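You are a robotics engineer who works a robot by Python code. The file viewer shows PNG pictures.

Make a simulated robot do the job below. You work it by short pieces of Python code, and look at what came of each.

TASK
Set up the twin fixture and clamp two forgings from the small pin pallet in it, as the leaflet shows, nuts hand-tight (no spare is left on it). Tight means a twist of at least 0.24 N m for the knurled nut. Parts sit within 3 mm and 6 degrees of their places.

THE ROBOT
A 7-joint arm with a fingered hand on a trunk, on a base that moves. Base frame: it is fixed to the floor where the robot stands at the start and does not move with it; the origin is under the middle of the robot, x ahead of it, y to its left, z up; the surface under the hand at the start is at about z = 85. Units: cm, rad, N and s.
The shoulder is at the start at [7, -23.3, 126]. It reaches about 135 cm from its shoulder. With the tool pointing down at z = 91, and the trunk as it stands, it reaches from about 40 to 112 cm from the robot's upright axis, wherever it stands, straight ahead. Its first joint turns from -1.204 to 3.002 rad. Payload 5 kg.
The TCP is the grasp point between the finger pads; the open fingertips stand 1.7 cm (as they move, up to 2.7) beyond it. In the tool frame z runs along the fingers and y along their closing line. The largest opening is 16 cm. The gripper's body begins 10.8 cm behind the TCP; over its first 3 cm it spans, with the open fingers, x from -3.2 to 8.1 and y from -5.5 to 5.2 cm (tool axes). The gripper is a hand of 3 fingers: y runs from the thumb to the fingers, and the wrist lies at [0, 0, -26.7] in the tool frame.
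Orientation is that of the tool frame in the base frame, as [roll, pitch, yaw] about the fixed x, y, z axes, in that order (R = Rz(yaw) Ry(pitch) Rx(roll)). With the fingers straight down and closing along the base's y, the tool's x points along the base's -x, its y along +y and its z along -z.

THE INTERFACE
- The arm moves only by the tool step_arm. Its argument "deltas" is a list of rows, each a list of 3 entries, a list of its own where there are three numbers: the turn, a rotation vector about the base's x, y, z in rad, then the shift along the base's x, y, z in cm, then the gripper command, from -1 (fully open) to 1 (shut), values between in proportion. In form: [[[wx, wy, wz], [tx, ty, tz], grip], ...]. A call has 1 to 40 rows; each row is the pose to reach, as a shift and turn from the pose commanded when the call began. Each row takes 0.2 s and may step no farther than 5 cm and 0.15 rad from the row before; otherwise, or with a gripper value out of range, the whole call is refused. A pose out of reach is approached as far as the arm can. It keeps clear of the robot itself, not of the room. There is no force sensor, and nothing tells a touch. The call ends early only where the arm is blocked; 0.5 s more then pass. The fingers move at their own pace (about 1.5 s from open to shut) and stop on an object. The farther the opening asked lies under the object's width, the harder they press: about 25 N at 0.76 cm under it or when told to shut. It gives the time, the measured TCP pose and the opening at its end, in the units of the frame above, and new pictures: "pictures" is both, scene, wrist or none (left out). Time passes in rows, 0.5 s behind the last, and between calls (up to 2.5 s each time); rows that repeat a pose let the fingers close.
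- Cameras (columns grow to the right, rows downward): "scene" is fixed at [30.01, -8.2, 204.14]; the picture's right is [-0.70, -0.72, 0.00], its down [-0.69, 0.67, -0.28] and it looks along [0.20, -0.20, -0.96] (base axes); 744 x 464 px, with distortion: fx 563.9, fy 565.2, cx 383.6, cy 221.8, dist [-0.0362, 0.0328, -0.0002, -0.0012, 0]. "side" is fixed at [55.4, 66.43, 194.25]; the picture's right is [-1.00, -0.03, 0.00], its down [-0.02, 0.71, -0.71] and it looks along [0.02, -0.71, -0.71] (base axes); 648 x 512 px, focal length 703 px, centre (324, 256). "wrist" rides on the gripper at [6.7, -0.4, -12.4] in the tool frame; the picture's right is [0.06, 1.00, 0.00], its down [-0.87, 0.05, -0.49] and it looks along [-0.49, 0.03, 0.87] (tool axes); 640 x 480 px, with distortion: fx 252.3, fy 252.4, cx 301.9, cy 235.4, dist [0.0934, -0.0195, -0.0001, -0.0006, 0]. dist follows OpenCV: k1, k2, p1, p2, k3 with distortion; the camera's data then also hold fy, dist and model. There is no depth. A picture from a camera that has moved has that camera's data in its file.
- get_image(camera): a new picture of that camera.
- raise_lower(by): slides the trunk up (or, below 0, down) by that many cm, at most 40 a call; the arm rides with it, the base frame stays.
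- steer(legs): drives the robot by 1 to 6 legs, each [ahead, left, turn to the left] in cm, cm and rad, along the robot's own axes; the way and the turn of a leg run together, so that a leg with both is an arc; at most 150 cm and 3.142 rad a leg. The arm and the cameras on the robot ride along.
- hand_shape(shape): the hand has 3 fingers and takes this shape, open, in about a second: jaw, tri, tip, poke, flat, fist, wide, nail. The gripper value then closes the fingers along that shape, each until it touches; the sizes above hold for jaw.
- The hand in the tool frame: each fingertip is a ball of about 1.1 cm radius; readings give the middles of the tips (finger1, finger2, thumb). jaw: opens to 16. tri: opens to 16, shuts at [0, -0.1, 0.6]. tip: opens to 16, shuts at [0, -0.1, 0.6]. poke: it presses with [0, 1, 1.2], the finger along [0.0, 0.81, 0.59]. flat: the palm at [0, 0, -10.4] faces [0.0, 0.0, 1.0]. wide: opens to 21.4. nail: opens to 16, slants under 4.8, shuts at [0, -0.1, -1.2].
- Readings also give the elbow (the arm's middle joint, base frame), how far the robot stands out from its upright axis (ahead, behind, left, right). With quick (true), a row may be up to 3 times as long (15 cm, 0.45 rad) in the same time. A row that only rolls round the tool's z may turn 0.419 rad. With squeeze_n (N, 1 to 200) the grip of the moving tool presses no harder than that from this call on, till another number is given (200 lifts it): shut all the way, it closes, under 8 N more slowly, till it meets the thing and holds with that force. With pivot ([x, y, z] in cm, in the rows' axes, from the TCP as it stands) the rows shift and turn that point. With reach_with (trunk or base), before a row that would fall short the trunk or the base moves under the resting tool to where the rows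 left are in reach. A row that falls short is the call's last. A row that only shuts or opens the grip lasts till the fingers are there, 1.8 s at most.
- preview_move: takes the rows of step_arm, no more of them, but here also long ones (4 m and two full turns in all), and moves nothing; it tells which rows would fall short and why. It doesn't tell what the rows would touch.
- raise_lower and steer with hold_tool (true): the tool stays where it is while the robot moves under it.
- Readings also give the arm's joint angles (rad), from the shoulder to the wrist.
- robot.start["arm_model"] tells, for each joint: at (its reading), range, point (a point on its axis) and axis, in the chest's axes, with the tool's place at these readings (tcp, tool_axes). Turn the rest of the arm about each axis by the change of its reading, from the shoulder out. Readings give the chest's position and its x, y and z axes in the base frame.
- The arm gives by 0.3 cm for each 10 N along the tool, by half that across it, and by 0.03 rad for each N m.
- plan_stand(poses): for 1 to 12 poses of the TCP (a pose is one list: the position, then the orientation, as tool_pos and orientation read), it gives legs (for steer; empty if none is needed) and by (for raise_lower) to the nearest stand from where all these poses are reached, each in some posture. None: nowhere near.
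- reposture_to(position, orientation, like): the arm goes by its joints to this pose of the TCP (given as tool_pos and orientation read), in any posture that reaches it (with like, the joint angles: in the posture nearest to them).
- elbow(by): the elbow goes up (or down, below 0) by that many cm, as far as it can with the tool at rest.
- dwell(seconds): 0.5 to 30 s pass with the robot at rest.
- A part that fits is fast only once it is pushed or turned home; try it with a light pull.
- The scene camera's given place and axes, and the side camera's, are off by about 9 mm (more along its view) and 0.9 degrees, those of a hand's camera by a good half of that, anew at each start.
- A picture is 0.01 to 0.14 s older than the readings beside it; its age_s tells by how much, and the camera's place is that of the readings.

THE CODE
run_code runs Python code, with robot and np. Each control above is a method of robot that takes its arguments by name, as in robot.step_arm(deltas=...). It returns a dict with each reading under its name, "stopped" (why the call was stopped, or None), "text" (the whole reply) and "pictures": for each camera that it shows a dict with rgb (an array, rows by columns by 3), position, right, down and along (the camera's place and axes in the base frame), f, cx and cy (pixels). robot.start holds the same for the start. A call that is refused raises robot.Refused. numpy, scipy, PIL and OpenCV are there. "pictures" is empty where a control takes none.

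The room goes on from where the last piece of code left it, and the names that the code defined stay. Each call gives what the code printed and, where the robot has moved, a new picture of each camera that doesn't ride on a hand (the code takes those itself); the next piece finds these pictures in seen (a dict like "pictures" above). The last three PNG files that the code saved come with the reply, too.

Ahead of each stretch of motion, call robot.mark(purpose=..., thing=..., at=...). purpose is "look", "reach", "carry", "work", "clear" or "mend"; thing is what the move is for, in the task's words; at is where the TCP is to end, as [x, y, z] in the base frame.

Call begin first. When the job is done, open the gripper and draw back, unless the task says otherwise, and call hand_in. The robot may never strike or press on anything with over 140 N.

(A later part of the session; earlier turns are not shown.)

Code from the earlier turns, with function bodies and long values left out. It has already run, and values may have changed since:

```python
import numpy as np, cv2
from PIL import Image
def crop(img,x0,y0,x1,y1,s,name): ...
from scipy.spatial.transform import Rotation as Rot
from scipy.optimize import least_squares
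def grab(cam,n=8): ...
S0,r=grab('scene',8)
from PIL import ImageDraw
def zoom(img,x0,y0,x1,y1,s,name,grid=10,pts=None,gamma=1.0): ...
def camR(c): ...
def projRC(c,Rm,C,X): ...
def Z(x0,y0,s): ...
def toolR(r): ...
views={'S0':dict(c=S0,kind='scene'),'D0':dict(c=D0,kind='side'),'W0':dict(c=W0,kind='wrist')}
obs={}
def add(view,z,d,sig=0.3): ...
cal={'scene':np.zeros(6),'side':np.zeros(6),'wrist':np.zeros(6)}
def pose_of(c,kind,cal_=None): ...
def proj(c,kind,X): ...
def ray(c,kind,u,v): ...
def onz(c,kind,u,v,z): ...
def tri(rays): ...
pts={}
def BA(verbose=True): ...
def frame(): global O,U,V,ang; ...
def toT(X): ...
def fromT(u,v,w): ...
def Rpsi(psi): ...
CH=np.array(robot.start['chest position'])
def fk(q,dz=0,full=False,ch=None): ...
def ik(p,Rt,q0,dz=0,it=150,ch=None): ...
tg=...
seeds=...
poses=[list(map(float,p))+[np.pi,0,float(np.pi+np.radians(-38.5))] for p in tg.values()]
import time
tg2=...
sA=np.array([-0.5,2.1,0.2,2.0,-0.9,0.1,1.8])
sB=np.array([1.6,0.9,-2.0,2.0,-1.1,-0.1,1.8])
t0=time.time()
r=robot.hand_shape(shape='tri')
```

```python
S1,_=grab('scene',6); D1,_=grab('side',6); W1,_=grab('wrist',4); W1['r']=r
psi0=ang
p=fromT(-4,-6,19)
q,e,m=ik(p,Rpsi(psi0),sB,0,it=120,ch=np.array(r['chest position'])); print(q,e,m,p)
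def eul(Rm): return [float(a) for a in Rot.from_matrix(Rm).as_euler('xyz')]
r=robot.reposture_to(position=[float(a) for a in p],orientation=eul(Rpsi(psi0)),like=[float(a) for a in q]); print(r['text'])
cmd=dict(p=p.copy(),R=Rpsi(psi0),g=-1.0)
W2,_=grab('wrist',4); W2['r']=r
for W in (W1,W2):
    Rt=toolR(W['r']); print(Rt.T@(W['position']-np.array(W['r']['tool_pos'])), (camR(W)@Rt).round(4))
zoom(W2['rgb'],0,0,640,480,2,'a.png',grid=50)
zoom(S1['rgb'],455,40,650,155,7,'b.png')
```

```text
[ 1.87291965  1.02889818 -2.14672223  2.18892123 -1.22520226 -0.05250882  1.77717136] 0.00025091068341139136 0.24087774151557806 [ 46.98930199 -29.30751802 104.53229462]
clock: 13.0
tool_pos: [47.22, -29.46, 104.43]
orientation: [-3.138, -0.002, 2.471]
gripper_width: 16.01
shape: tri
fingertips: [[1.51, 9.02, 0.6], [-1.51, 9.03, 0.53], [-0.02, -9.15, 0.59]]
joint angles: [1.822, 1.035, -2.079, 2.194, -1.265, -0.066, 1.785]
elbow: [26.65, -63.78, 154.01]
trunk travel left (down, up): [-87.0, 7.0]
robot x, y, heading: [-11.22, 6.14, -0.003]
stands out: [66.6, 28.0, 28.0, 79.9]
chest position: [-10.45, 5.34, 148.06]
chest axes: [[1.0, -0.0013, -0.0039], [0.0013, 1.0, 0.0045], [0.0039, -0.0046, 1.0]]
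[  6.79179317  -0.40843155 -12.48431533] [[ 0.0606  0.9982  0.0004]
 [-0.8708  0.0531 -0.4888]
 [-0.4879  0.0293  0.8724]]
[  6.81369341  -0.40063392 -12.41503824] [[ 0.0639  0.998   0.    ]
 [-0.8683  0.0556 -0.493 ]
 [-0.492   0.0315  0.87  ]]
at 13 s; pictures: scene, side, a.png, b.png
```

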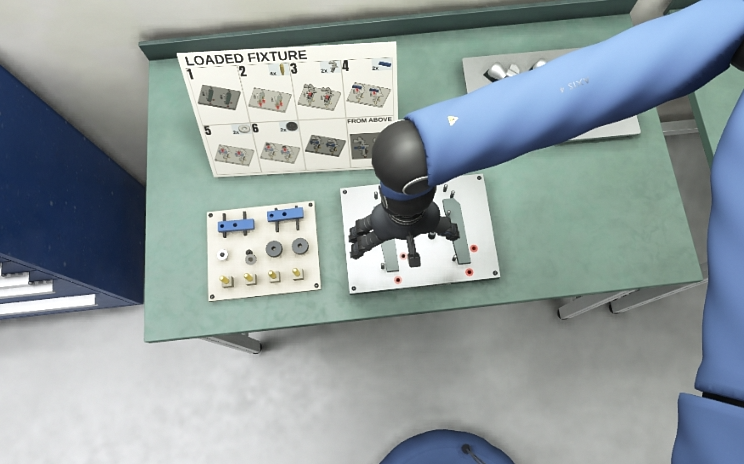

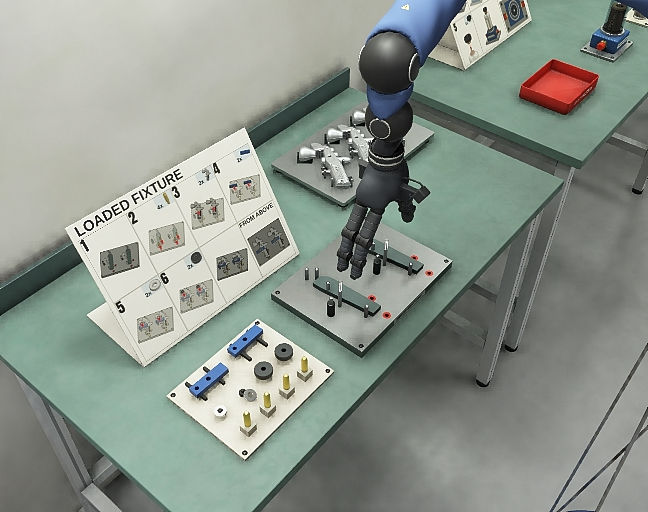

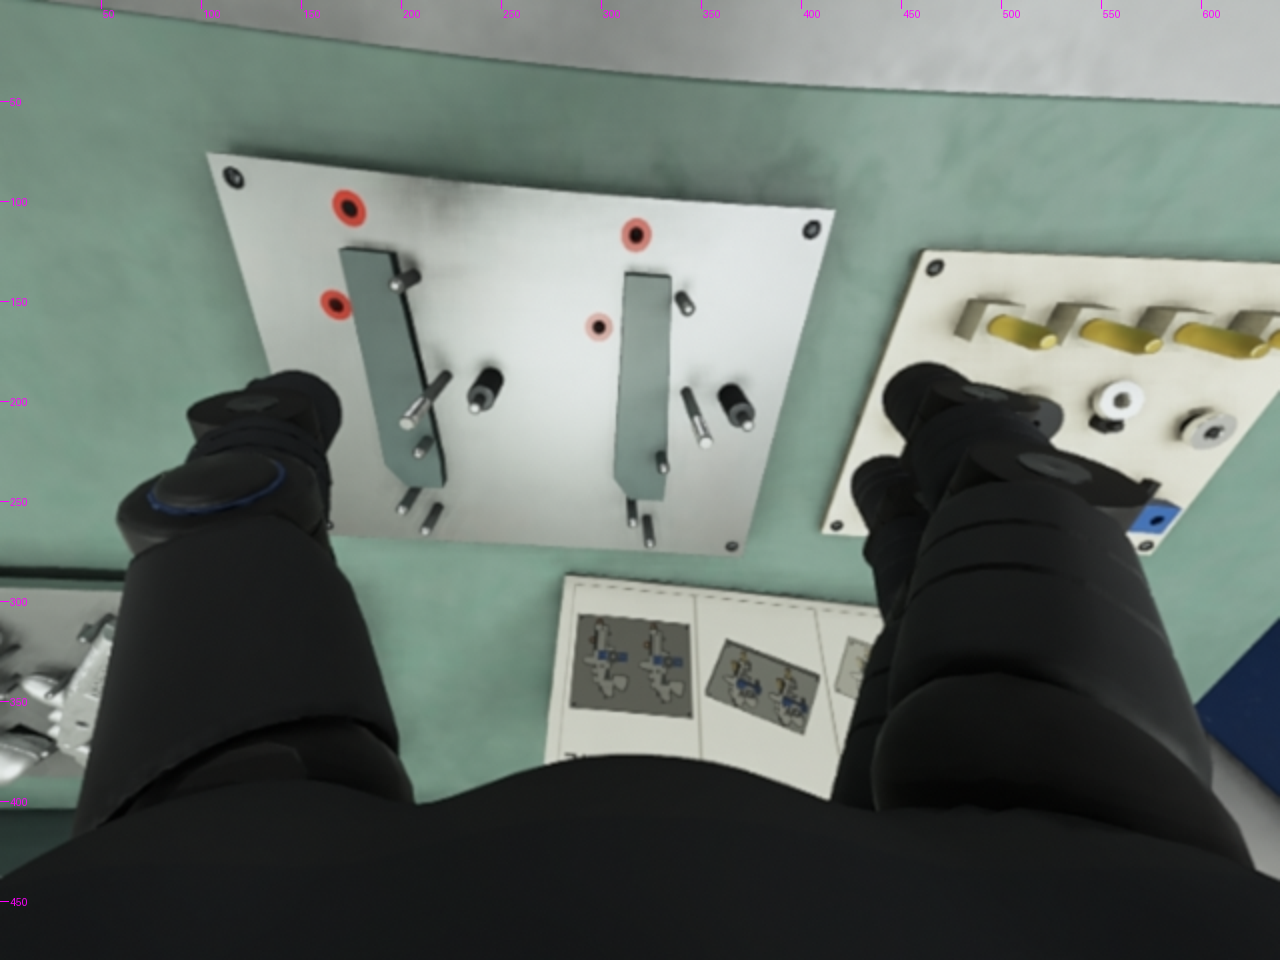

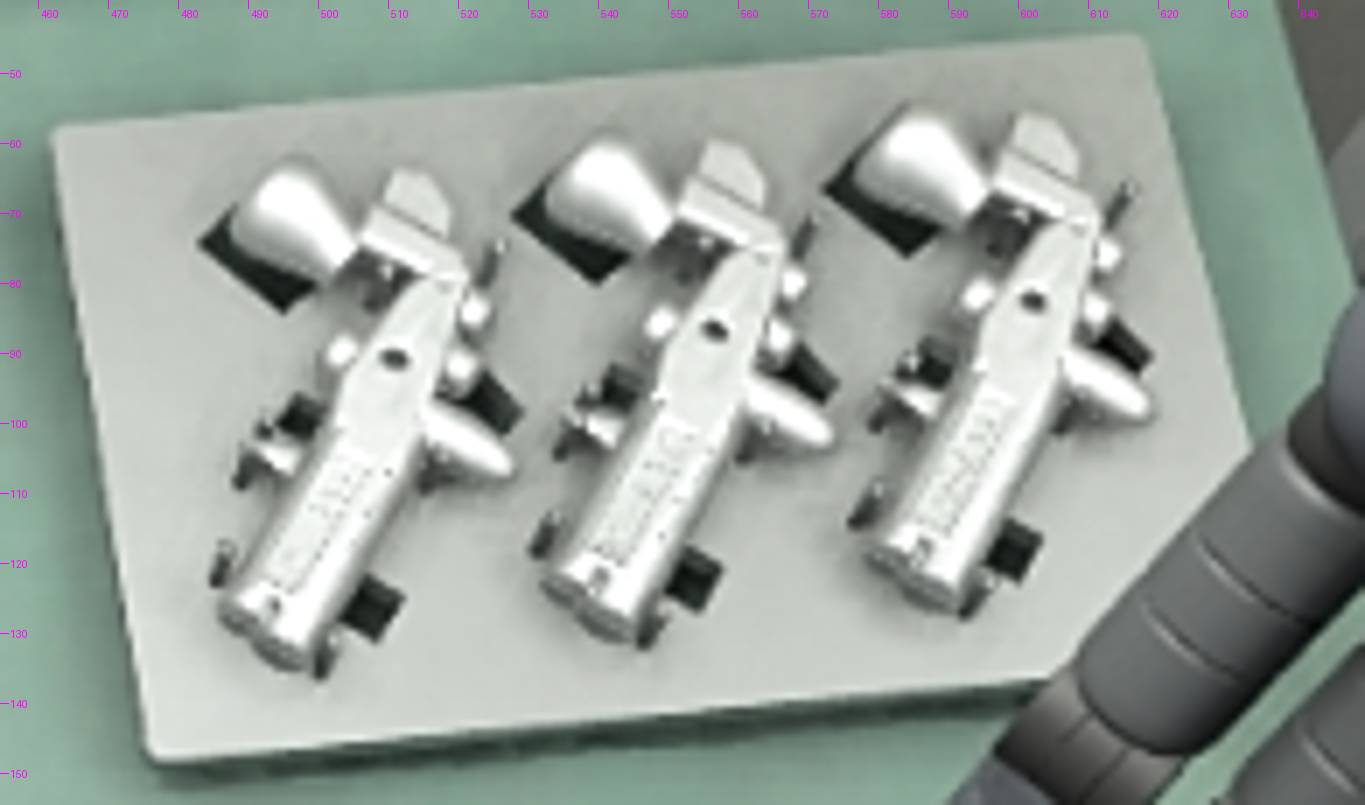

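```python
from scipy import ndimage as ndi
def vpose(v):
    Rm,C=pose_of(views[v]['c'],views[v]['kind'])
    if 'e' in views[v]: e=views[v]['e']; Rm=Rot.from_rotvec(e[:3]).as_matrix()@Rm; C=C+e[3:]
    return Rm,C
def vproj(v,X): Rm,C=vpose(v); return projRC(views[v]['c'],Rm,C,X)
def vray(v,u,w):
    c=views[v]['c']; Rm,C=vpose(v)
    K=np.array([[c['f'],0,c['cx']],[0,c.get('fy',c['f']),c['cy']],[0,0,1]])
    d=c.get('dist',None); d=np.zeros(5) if d is None else np.array(d)
    p=cv2.undistortPointsIter(np.array([[[u,w]]],float),K,d,None,None,(3,100,1e-10))[0,0]
    a=Rm.T@np.array([p[0],p[1],1]); return C,a/np.linalg.norm(a)
def vonz(v,u,w,z): C,a=vray(v,u,w); return C+a*(z-C[2])/a[2]
def rect(v,X0,ru,rv=None,res=0.02,A=None,B=None):
    rv=rv or ru; A=U if A is None else A; B=V if B is None else B
    nu=int(round(ru/res)); nv=int(round(rv/res))
    a,b=np.meshgrid(np.arange(-nu,nu+1)*res,-np.arange(-nv,nv+1)*res)
    X=X0+a.reshape(-1,1)*A+b.reshape(-1,1)*B; uv=vproj(v,X).astype(np.float32)
    return cv2.remap(views[v]['c']['rgb'],uv[:,0].reshape(a.shape),uv[:,1].reshape(a.shape),cv2.INTER_CUBIC)
def refine(v,X0,rad,search=0.3,res=0.02):
    X=X0.copy()
    for it in range(3):
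        s_=search if it==0 else 0.08
        im=rect(v,X,rad+s_,res=res).astype(np.float32); g=im.mean(2)
        n=int(round(rad/res)); ns=g.shape[0]//2-n
        yy,xx=np.mgrid[-n:n+1,-n:n+1]; rr=np.hypot(xx,yy); m=rr<=n
        ri=np.round(rr[m]/1.5).astype(int); cnt=np.bincount(ri)
        best=np.zeros((2*ns+1,2*ns+1))
        for i in range(2*ns+1):
            for j in range(2*ns+1):
                t=g[i:i+2*n+1,j:j+2*n+1][m]; mu=np.bincount(ri,t)/np.maximum(cnt,1)
                best[i,j]=1-((t-mu[ri])**2).mean()/(t.var()+20)
        i,j=np.unravel_index(best.argmax(),best.shape); di=dj=0
        if 0<i<2*ns and 0<j<2*ns:
            di=0.5*(best[i-1,j]-best[i+1,j])/(best[i-1,j]-2*best[i,j]+best[i+1,j]); dj=0.5*(best[i,j-1]-best[i,j+1])/(best[i,j-1]-2*best[i,j]+best[i,j+1])
        X=X+(j+dj-ns)*res*U-(i+di-ns)*res*V
    return X,best.max()
RAD={**{k:0.68 for k in ('T1','T2','T3','T4','F1','F2','F3','F4')},**{k:0.62 for k in ('HA1','HA2','HB1','HB2')},**{k:0.6 for k in ('s1a','s1b','s2a','s2b')}}
def refine_obs(v,names=None,sig=0.2):
    for (vv,k),o in list(obs.items()):
        if vv==v and k in RAD and (names is None or k in names):
            X,q=refine(v,vonz(v,o[0],o[1],pts[k][2]),RAD[k],0.2); uv=vproj(v,X)[0]
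            print(v,k,(uv-o[:2]).round(2),round(q,2),end=' | '); obs[(v,k)]=(uv[0],uv[1],sig)
    print()
views['W1']=dict(c=W1,kind='wrist'); views['W2']=dict(c=W2,kind='wrist'); views['S1']=dict(c=S1,kind='scene'); views['D1']=dict(c=D1,kind='side')
add('W2',Z(0,0,2),dict(F3=(233,177),F4=(812,229),F1=(732,546),HB2=(349,208),HB1=(336,305),HA2=(636,234),HA1=(599,327),T3=(935,267),T2=(837,525),T1=(1146,546),s1a=(1157,520)))
for v in ('S0','D0','W0','W2'): refine_obs(v)
s=BA(); frame()
zoom(W1['rgb'],0,0,640,480,2,'a.png',grid=50,pts=[vproj('W1',pts[k])[0] for k in RAD])
zoom(W2['rgb'],150,80,400,290,5,'b.png',pts=[vproj('W2',pts[k])[0] for k in pts])
zoom(W2['rgb'],275,295,420,375,9,'c.png')
```

```text
S0 T1 [0.1  0.14] 0.97 | S0 T2 [0.05 0.11] 0.97 | S0 T3 [0.09 0.17] 0.94 | S0 T4 [0.02 0.11] 0.96 | S0 s1a [0.08 0.07] 0.99 | S0 s1b [0.13 0.11] 0.98 | S0 s2a [ 0.12 -0.  ] 0.95 | S0 s2b [0.01 0.13] 0.98 | S0 F1 [0.05 0.15] 0.96 | S0 F2 [0.1  0.17] 0.97 | S0 F3 [0.14 0.17] 0.95 | S0 F4 [-0.05  0.09] 0.95 | S0 HA1 [-0.04  0.05] 0.97 | S0 HA2 [0.05 0.17] 0.98 | S0 HB1 [0.09 0.07] 0.97 | S0 HB2 [0.09 0.04] 0.97 | 
D0 T1 [-0.    0.14] 0.94 | D0 T2 [0.05 0.1 ] 0.78 | D0 T3 [0.17 0.2 ] 0.94 | D0 T4 [0.08 0.16] 0.93 | D0 s1a [-0.03  0.27] 0.97 | D0 s1b [0.11 0.19] 0.95 | D0 s2a [0.07 0.12] 0.96 | D0 s2b [0.13 0.3 ] 0.96 | D0 F1 [0.06 0.1 ] 0.92 | D0 F2 [0.14 0.12] 0.78 | D0 F3 [0.15 0.2 ] 0.82 | D0 F4 [-0.02  0.01] 0.9 | D0 HA1 [0.13 0.25] 0.89 | D0 HA2 [0.1  0.13] 0.95 | D0 HB1 [0.08 0.14] 0.93 | D0 HB2 [0.09 0.27] 0.91 | 
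W0 F1 [0.18 0.03] 0.98 | W0 F2 [0.01 0.1 ] 0.98 | W0 F3 [0.14 0.2 ] 0.98 | W0 HB1 [0.12 0.25] 0.98 | W0 HB2 [-0.06  0.24] 0.99 | W0 HA1 [0.04 0.09] 0.96 | W0 HA2 [0.06 0.19] 0.99 | 
W2 F3 [0.49 0.53] 0.96 | W2 F4 [-0.08  0.44] 0.98 | W2 F1 [-0.06  0.34] 0.95 | W2 HB2 [0.29 0.37] 0.99 | W2 HB1 [0.22 0.22] 0.99 | W2 HA2 [0.16 0.64] 0.99 | W2 HA1 [0.07 0.14] 0.99 | W2 T3 [-0.01  0.53] 0.98 | W2 T2 [-0.05  0.45] 0.98 | W2 T1 [0.08 0.08] 0.89 | W2 s1a [-0.01  0.27] 0.98 | 
rms 0.2972089444822588
scene [-0.0077  0.0092 -0.0088  0.4225  0.195   0.5383] [0.0039 0.0034 0.0036 0.4299 0.4586 0.4452]
side [-0.0069 -0.006  -0.0002 -0.1858  0.5627  0.9032] [0.0023 0.0029 0.003  0.443  0.4228 0.5402]
wrist [ 0.0033 -0.0035  0.0013  0.0045  0.116  -0.404 ] [0.0028 0.0025 0.0035 0.2071 0.2744 0.3116]
W0 [ 0.0014 -0.0011 -0.0005  0.0018 -0.0013  0.0251]
W2 [-0.001   0.0007  0.0007 -0.0014  0.0027 -0.0199]
F1 [ 66.87 -31.18  86.35] [0.2  0.18 0.4 ]
F2 [ 48.19 -54.61  86.35] [0.23 0.17 0.4 ]
F3 [ 31.28 -41.21  86.35] [0.25 0.21 0.4 ]
F4 [ 49.96 -17.72  86.35] [0.22 0.22 0.4 ]
HA1 [ 47.57 -30.05  86.35] [0.22 0.19 0.4 ]
HA2 [ 44.7  -25.57  86.34] [0.23 0.21 0.4 ]
HB1 [ 38.1  -41.95  86.35] [0.23 0.19 0.4 ]
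HB2 [ 35.26 -37.48  86.35] [0.24 0.2  0.4 ]
T1 [84.29 -6.54 85.18] [0.24 0.25 0.4 ]
T2 [ 70.46 -23.93  85.17] [0.21 0.19 0.4 ]
T3 [ 56.22 -12.6   85.17] [0.22 0.23 0.4 ]
T4 [70.04  4.8  85.18] [0.25 0.27 0.4 ]
gA1 [ 61.07 -35.2   89.37] [0.22 0.24 0.48]
gA2 [ 58.95 -35.17  89.44] [0.22 0.24 0.48]
gA3 [ 56.58 -31.32  89.43] [0.22 0.24 0.48]
gA4 [ 48.88 -25.25  89.44] [0.23 0.25 0.47]
gB1 [ 51.63 -47.08  89.35] [0.23 0.26 0.5 ]
gB2 [ 49.53 -47.11  89.39] [0.24 0.27 0.5 ]
gB3 [ 47.09 -43.26  89.4 ] [0.23 0.26 0.49]
gB4 [ 39.48 -37.03  89.53] [0.25 0.26 0.48]
heelA [ 55.92 -25.71  91.13] [0.23 0.24 0.47]
heelB [ 46.44 -37.54  91.23] [0.23 0.25 0.48]
n1 [ 68.14 -11.47  87.06] [0.22 0.23 0.41]
n2 [ 64.71 -15.91  87.02] [0.22 0.22 0.42]
p1 [69.8   0.29 90.66] [0.25 0.27 0.41]
p2 [66.68 -3.62 90.66] [0.24 0.26 0.41]
p3 [63.59 -7.52 90.66] [0.24 0.25 0.41]
p4 [ 60.48 -11.39  90.66] [0.23 0.24 0.41]
s1a [79.74 -6.78 87.12] [0.23 0.24 0.4 ]
s1b [77.95 -8.93 87.12] [0.23 0.24 0.4 ]
s2a [ 73.95 -15.99  87.12] [0.21 0.22 0.4 ]
s2b [ 72.23 -18.2   87.12] [0.21 0.21 0.4 ]
studB [ 44.68 -39.8   93.53] [0.23 0.25 0.47]
w1 [75.09 -2.69 86.43] [0.24 0.26 0.41]
w2 [70.1  -6.36 86.08] [0.23 0.25 0.41]
at 13 s; pictures: a.png, b.png, c.png
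```

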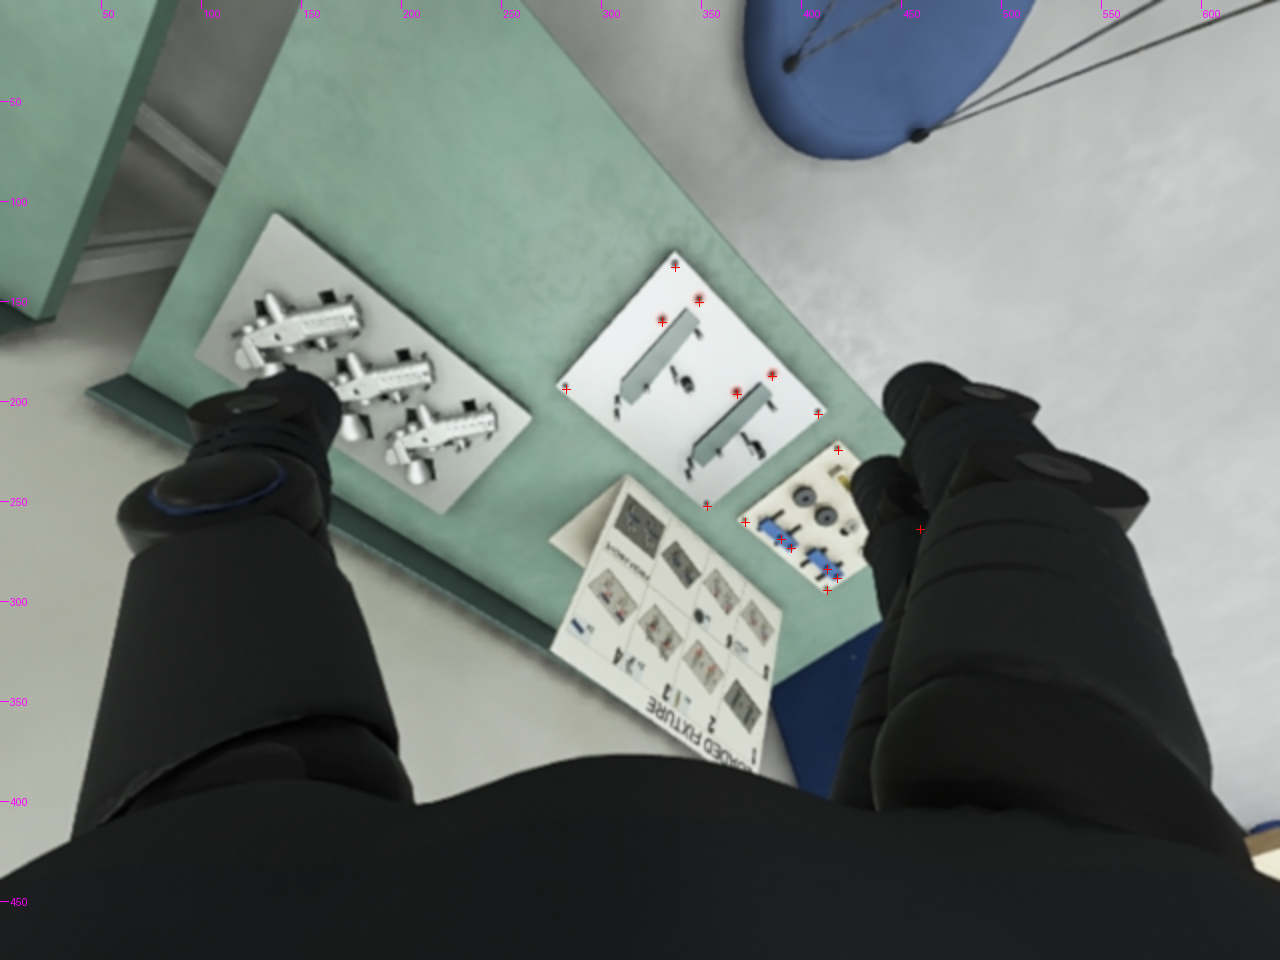

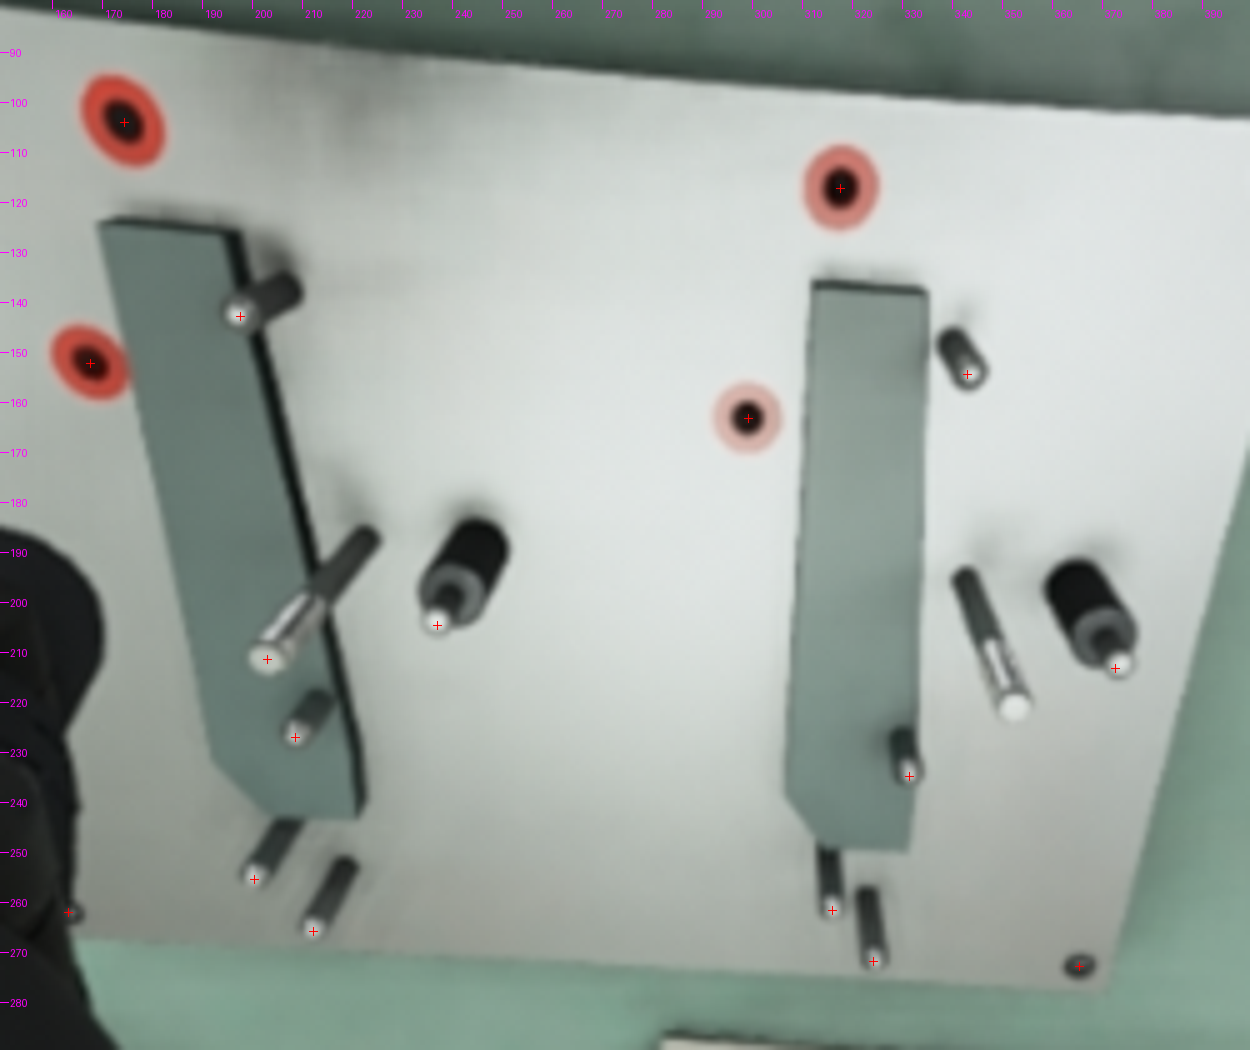

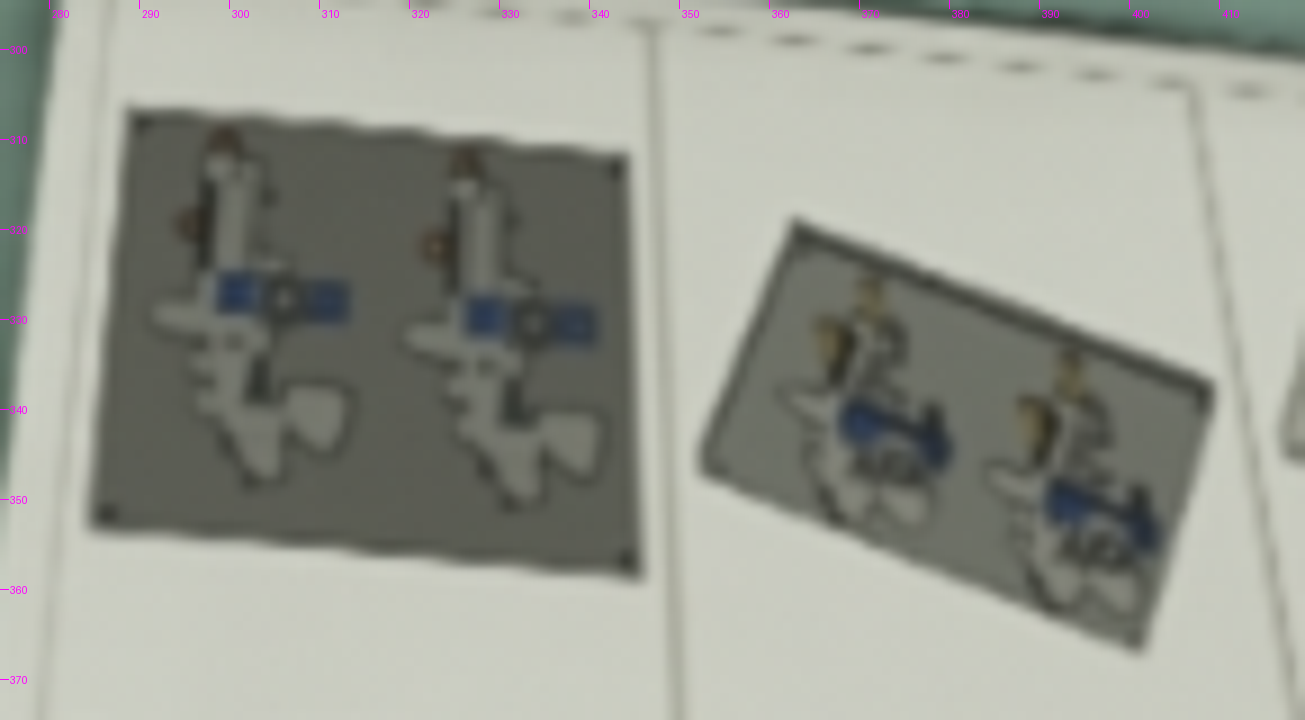

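```python
def auto_obs(v,names,sig=0.2,qmin=0.85,search=0.4):
    for k in names:
        uv=vproj(v,pts[k])[0]; H,Wd=views[v]['c']['rgb'].shape[:2]
        if not(8<uv[0]<Wd-8 and 8<uv[1]<H-8): continue
        X,q=refine(v,pts[k],RAD[k],search); u2=vproj(v,X)[0]
        ok=q>qmin and np.linalg.norm(X-pts[k])<search*1.1
        if ok: obs[(v,k)]=(u2[0],u2[1],sig)
        print(k,(u2-uv).round(1),round(q,2),'' if ok else 'X',end=' | ')
    print()
auto_obs('W1',['F1','F2','F3','F4','HA1','HA2','HB1','HB2','T1','T2','T3'],0.3)
add('W2',Z(150,80,5),dict(studB=(268,659),studA=(1014,707),heelB=(437,623),heelA=(1119,664)),0.3)
add('W2',Z(150,80,5),dict(gB4=(238,315),gA4=(971,374),gB3=(294,737),gA3=(910,775),gB2=(254,879),gB1=(313,931),gA2=(833,910),gA1=(874,961)),0.6)
add('D0',Z(265,210,7),dict(studA=(529,505)),0.6)
s=BA(False); frame(); print(cal, pts['F1'])
def ballpts(C,X,rad,n=40):
    d=X-C; L=np.linalg.norm(d); d/=L; a=np.cross(d,[0.3,0.5,0.8]); a/=np.linalg.norm(a); b=np.cross(d,a)
    t=np.linspace(0,2*np.pi,n,endpoint=False); rr=rad*np.sqrt(1-(rad/L)**2)
    return X-d*rad*rad/L+rr*(np.cos(t)[:,None]*a+np.sin(t)[:,None]*b)
def tipsW(r): return np.array(r['tool_pos'])+np.array(r['fingertips'])@toolR(r).T
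def zoom2(img,box,s,name,dots,gamma=1.0,grid=10):
    zoom(img,*box,s,name,grid=grid,gamma=gamma); im=Image.open(name); d=ImageDraw.Draw(im)
    for p in dots:
        X=(p[0]-box[0]+0.5)*s;Y=(p[1]-box[1]+0.5)*s; d.ellipse([X-1.2,Y-1.2,X+1.2,Y+1.2],fill=(255,0,0))
    im.save(name)
D2,_=grab('side',4); S2,_=grab('scene',4); views['D2']=dict(c=D2,kind='side'); views['S2']=dict(c=S2,kind='scene')
def tipdots(v,r,rad=1.1): return np.vstack([vproj(v,ballpts(vpose(v)[1],X,rad)) for X in tipsW(r)])
zoom2(W2['rgb'],(80,165,530,300),3,'a.png',tipdots('W2',r),gamma=0.6)
zoom2(D2['rgb'],(320,190,430,290),10,'b.png',tipdots('D2',r),gamma=0.6)
zoom2(S2['rgb'],(340,205,470,275),10,'c.png',tipdots('S2',r),gamma=0.6)
```

```text
F1 [-0.5 -1.4] 0.94 X | F2 [-0.6 -1.8] 0.99 X | F3 [-0.2 -1.9] 0.99 X | F4 [-0.4 -1.4] 0.99 X | HA1 [-0.3 -1.5] 0.99 X | HA2 [-0.4 -1.4] 0.99 X | HB1 [-0.2 -1.7] 0.99 X | HB2 [-0.2 -1.8] 0.99 X | T1 [-1.3  0.6] 0.55 X | T2 [-0.6 -1.3] 0.93 X | T3 [-0.5 -1.4] 0.97 X | 
{'scene': array([-0.00821066,  0.00890841, -0.00878618,  0.39558886,  0.25677974,  0.53348985]), 'side': array([-0.00687221, -0.00604197, -0.0001456 , -0.18859277,  0.5609032 ,  0.91379413]), 'wrist': array([ 0.00311343, -0.00360525,  0.0013617 , -0.00096142,  0.12255339, -0.40588655])} [ 66.85999942 -31.17632335  86.35040005]
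at 13 s; pictures: a.png, b.png, c.png
```

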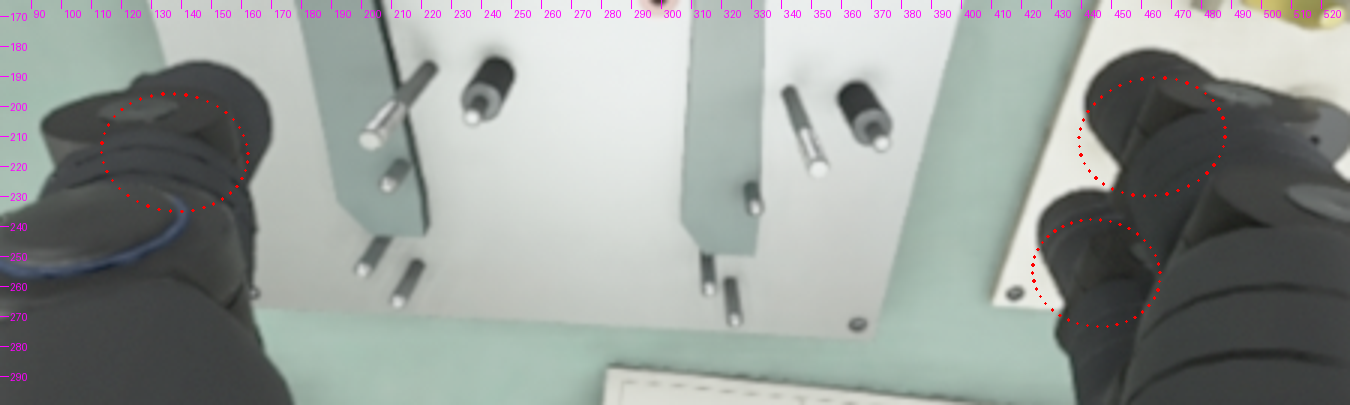

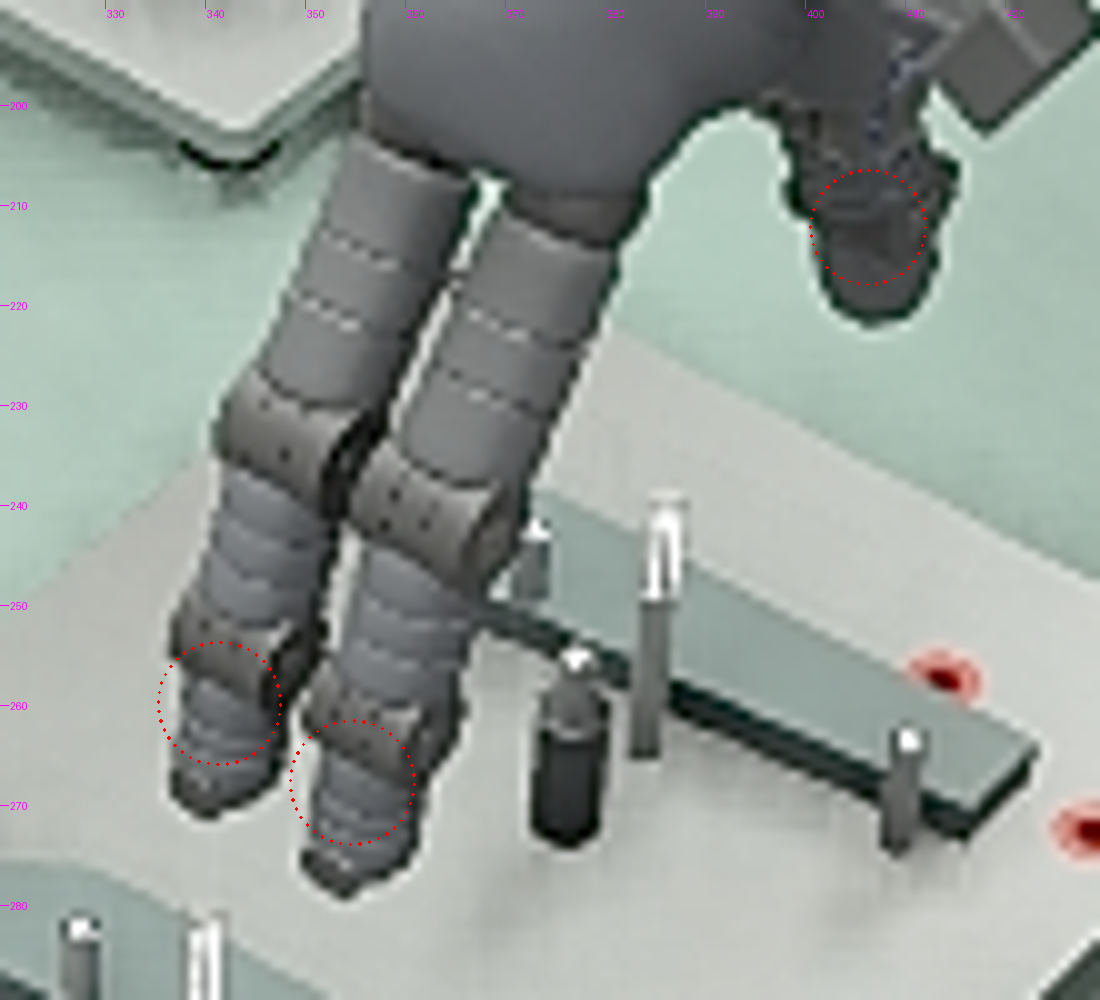

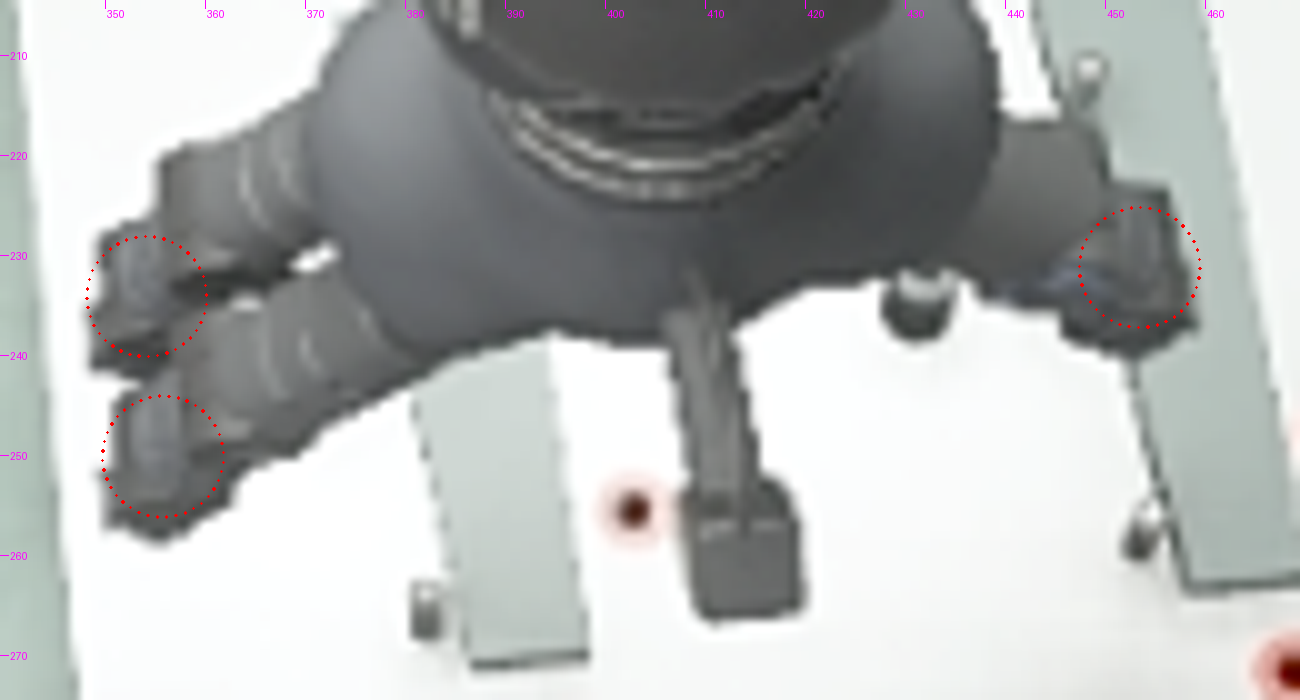

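```python
auto_obs('W1',['F1','F2','F3','F4','HA1','HA2','HB1','HB2','T2','T3'],0.3,search=0.9)
zoom(W2['rgb'],85,170,190,275,10,'a.png',gamma=0.45)
zoom(W2['rgb'],410,170,535,295,9,'b.png',gamma=0.45)
```

```text
F1 [-0.5 -1.4] 0.94  | F2 [-0.5 -1.8] 0.99  | F3 [-0.3  6.3] 0.99 X | F4 [-0.4 -1.5] 0.99  | HA1 [-0.3 -1.5] 0.99  | HA2 [-0.4 -1.4] 0.99  | HB1 [-0.2 -1.7] 0.99  | HB2 [-0.2 -1.8] 0.99  | T2 [-0.7 -1.4] 0.95  | T3 [-0.5 -1.4] 0.97  |
at 13 s; pictures: a.png, b.png
```

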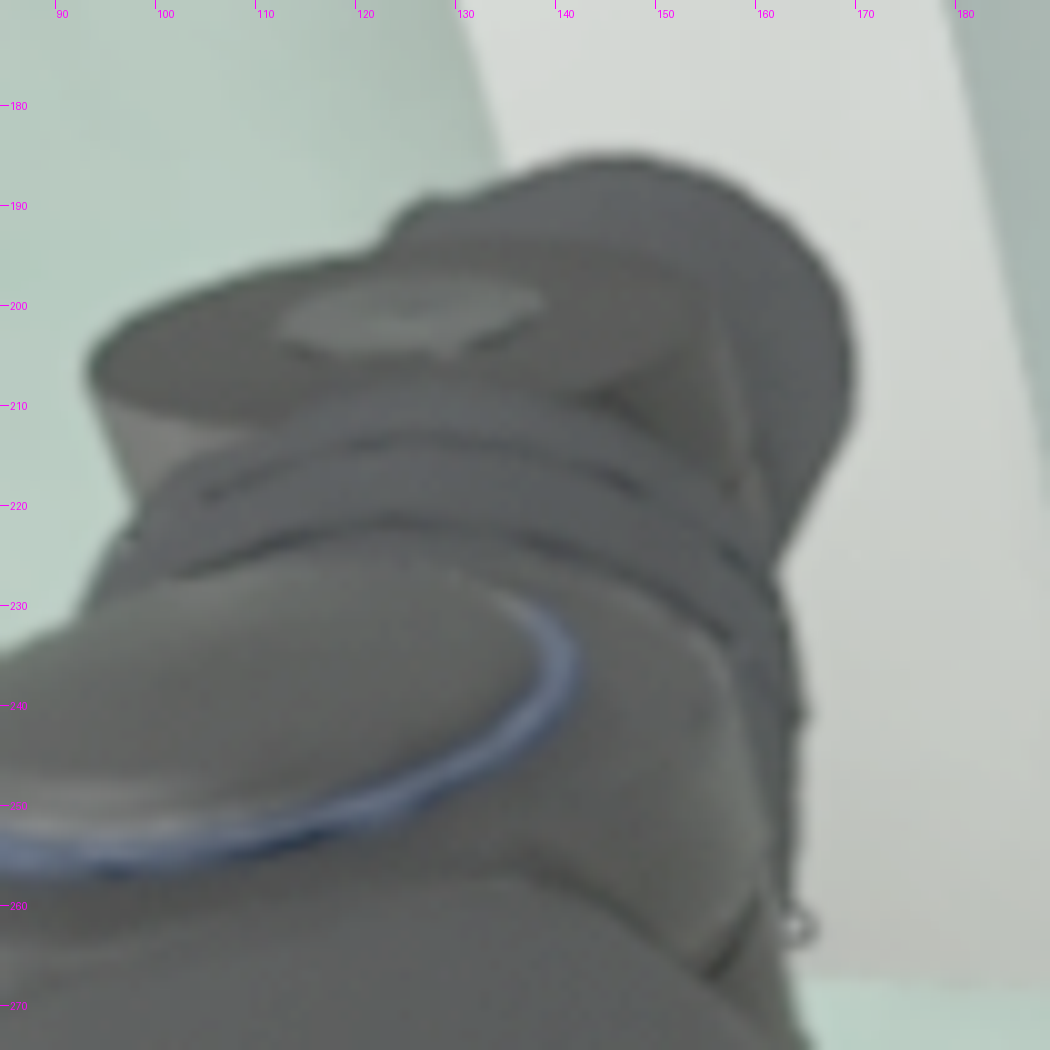

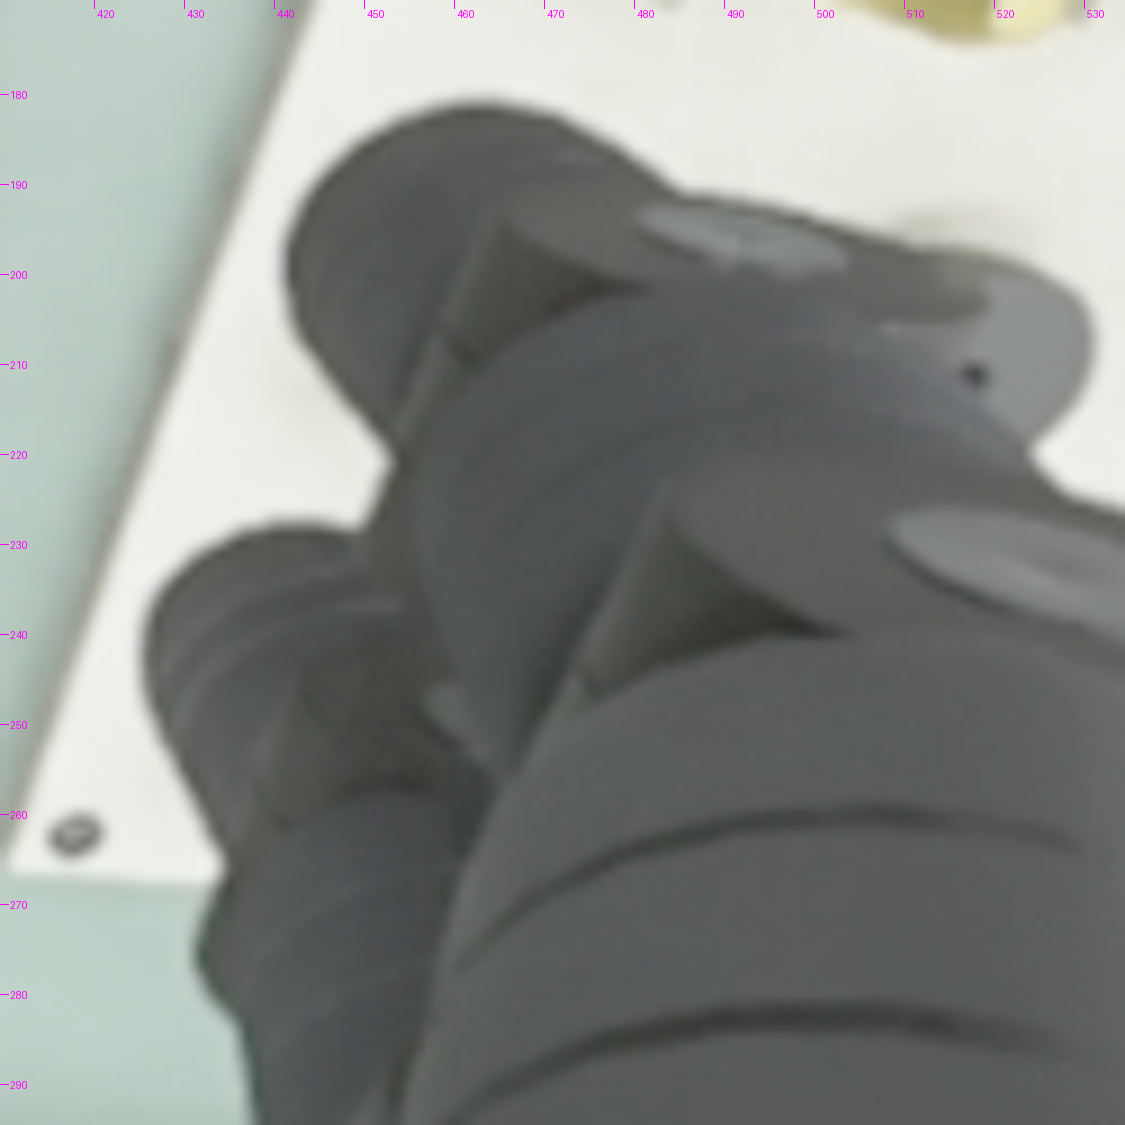

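```python
def edgepts(img,c,r0,r1,a0,a1,n=12,chan=None):
    g=img.astype(float).mean(2) if chan is None else chan; out=[]
    for a in np.radians(np.linspace(a0,a1,n)):
        t=np.arange(r0,r1,0.1); pr=ndi.map_coordinates(g,[c[1]+t*np.sin(a),c[0]+t*np.cos(a)],order=3)
        d=np.abs(ndi.gaussian_filter1d(pr,4,order=1)); i=d.argmax(); out.append((c[0]+t[i]*np.cos(a),c[1]+t[i]*np.sin(a)))
    return np.array(out)
e_th=edgepts(W2['rgb'],(147,206),16,28,-100,5); e_f1=edgepts(W2['rgb'],(463,200),14,27,-195,-85); e_f2=edgepts(W2['rgb'],(444,244),12,24,-185,-90)
print(e_th.round(1).T,e_f1.round(1).T,e_f2.round(1).T,sep='\n')
# wrist camera mount (nominal), mean over readings
Rct=np.mean([camR(W)@toolR(W['r']) for W in (W1,W2)],0); U_,_,Vt=np.linalg.svd(Rct); Rct=U_@Vt; Cct=np.array([6.7,-0.4,-12.4])
def normray(c,uv):
    K=np.array([[c['f'],0,c['cx']],[0,c.get('fy',c['f']),c['cy']],[0,0,1]])
    p=cv2.undistortPointsIter(np.array(uv,float).reshape(-1,1,2),K,np.array(c['dist']),None,None,(3,100,1e-10))[:,0]
    w=np.c_[p,np.ones(len(p))]; return w/np.linalg.norm(w,axis=1)[:,None]
ballobs=[(normray(W2,e_f1),np.array([1.5,9.04,0.6]),0),(normray(W2,e_f2),np.array([-1.5,9.04,0.58]),0),(normray(W2,e_th),np.array([0,-9.17,0.55]),1)]
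def ballres(d,radii,eps):
    Rm=Rot.from_rotvec(d[:3]).as_matrix()@Rct; C=Cct+Rct.T@d[3:]; out=[]
    for i,(w,X,j) in enumerate(ballobs):
        q=Rm@(X+eps[i]-C); out.append((np.linalg.norm(np.cross(w,q),axis=1)-radii[j])/0.02)
    return np.concatenate(out)
def f(x): return np.r_[ballres(np.r_[cal['wrist'][:3],x[:3]],x[3:5],np.zeros((3,3))),(x[3:5]-[1.1,1.15])/0.05]
s=least_squares(f,np.r_[0,0,0,1.1,1.15]); print(s.x,s.fun.round(1),np.sqrt(np.diag(np.linalg.inv(s.jac.T@s.jac))))
print(Rct.T@s.x[:3], Rct.T@cal['wrist'][3:])
```

```text
[[143.2 146.8 150.3 153.8 157.1 160.1 163.2 165.6 167.9 169.6 170.3 170.4]
 [184.7 184.6 185.1 185.9 187.1 189.1 191.1 193.8 196.9 200.3 204.1 208. ]]
[[441.7 441.  440.8 441.7 443.4 445.9 448.6 451.6 454.7 458.  461.3 464.7]
 [205.7 201.9 198.1 194.3 190.9 188.  185.6 183.7 182.1 181.2 180.7 180.7]]
[[425.1 424.9 425.  425.9 427.4 429.4 431.5 434.  436.4 438.9 441.4 444. ]
 [245.7 242.8 239.9 237.1 234.6 232.5 230.7 229.5 228.3 227.7 227.2 227.2]]
[-0.22022868  0.74042588 -0.94213187  1.03053895  1.13309577] [-0.6 -1.1 -0.4 -0.1  0.4  0.2  0.5  0.4  0.7  0.6  0.2 -0.4  0.3 -0.2  0.4  0.7  0.5 -0.  -0.1 -0.8 -0.1 -0.6 -0.3 -0.7 -0.6 -0.1  0.   0.2  0.4 -0.3  0.3
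 -0.4 -0.1  0.2 -0.1  0.3 -1.4 -0.3] [0.01100775 0.01540143 0.02865278 0.01701966 0.01522071]
[-0.19592625 -0.20819303 -1.18431929] [ 0.09224386 -0.00663467 -0.41377675]
at 13 s; pictures: none, as the robot has not moved
```

```python
CH=np.array(r['chest position']); CA=np.array(r['chest axes']).T
pp,RR,ps,ax=fk(np.array(r['joint angles']),0,True); print(pp,r['tool_pos'],ps[4:],ax[4:])
wr=np.array(r['tool_pos'])+toolR(r)@[0,0,-26.7]; print(wr)
line=np.array([wr+t*ax[5] for t in np.arange(-6,6.1,1)]); vert=np.array([np.array(r['tool_pos'])+toolR(r)@[0,0,-t] for t in np.arange(-2,30,1.0)])
zoom2(D2['rgb'],(340,70,440,230),8,'a.png',np.vstack([vproj('D2',line),vproj('D2',vert)]),gamma=0.6)
zoom2(S2['rgb'],(350,110,470,240),8,'b.png',np.vstack([vproj('S2',line),vproj('S2',vert)]),gamma=0.6)
```

```text
[ 47.02949721 -28.93633941 104.7862724 ] [47.22, -29.46, 104.43] [[ 47.66177771 -28.96805914 140.86365524]
 [ 47.08764348 -28.75696406 131.46756088]
 [ 47.07922728 -28.795033   125.96726878]] [[ 0.89609686 -0.43910231 -0.06500548]
 [ 0.43959549  0.89817366 -0.00696799]
 [-0.00224512 -0.00651527 -0.99999337]]
[ 47.32144791 -29.4180335  131.12977429]
at 13 s; pictures: a.png, b.png
```

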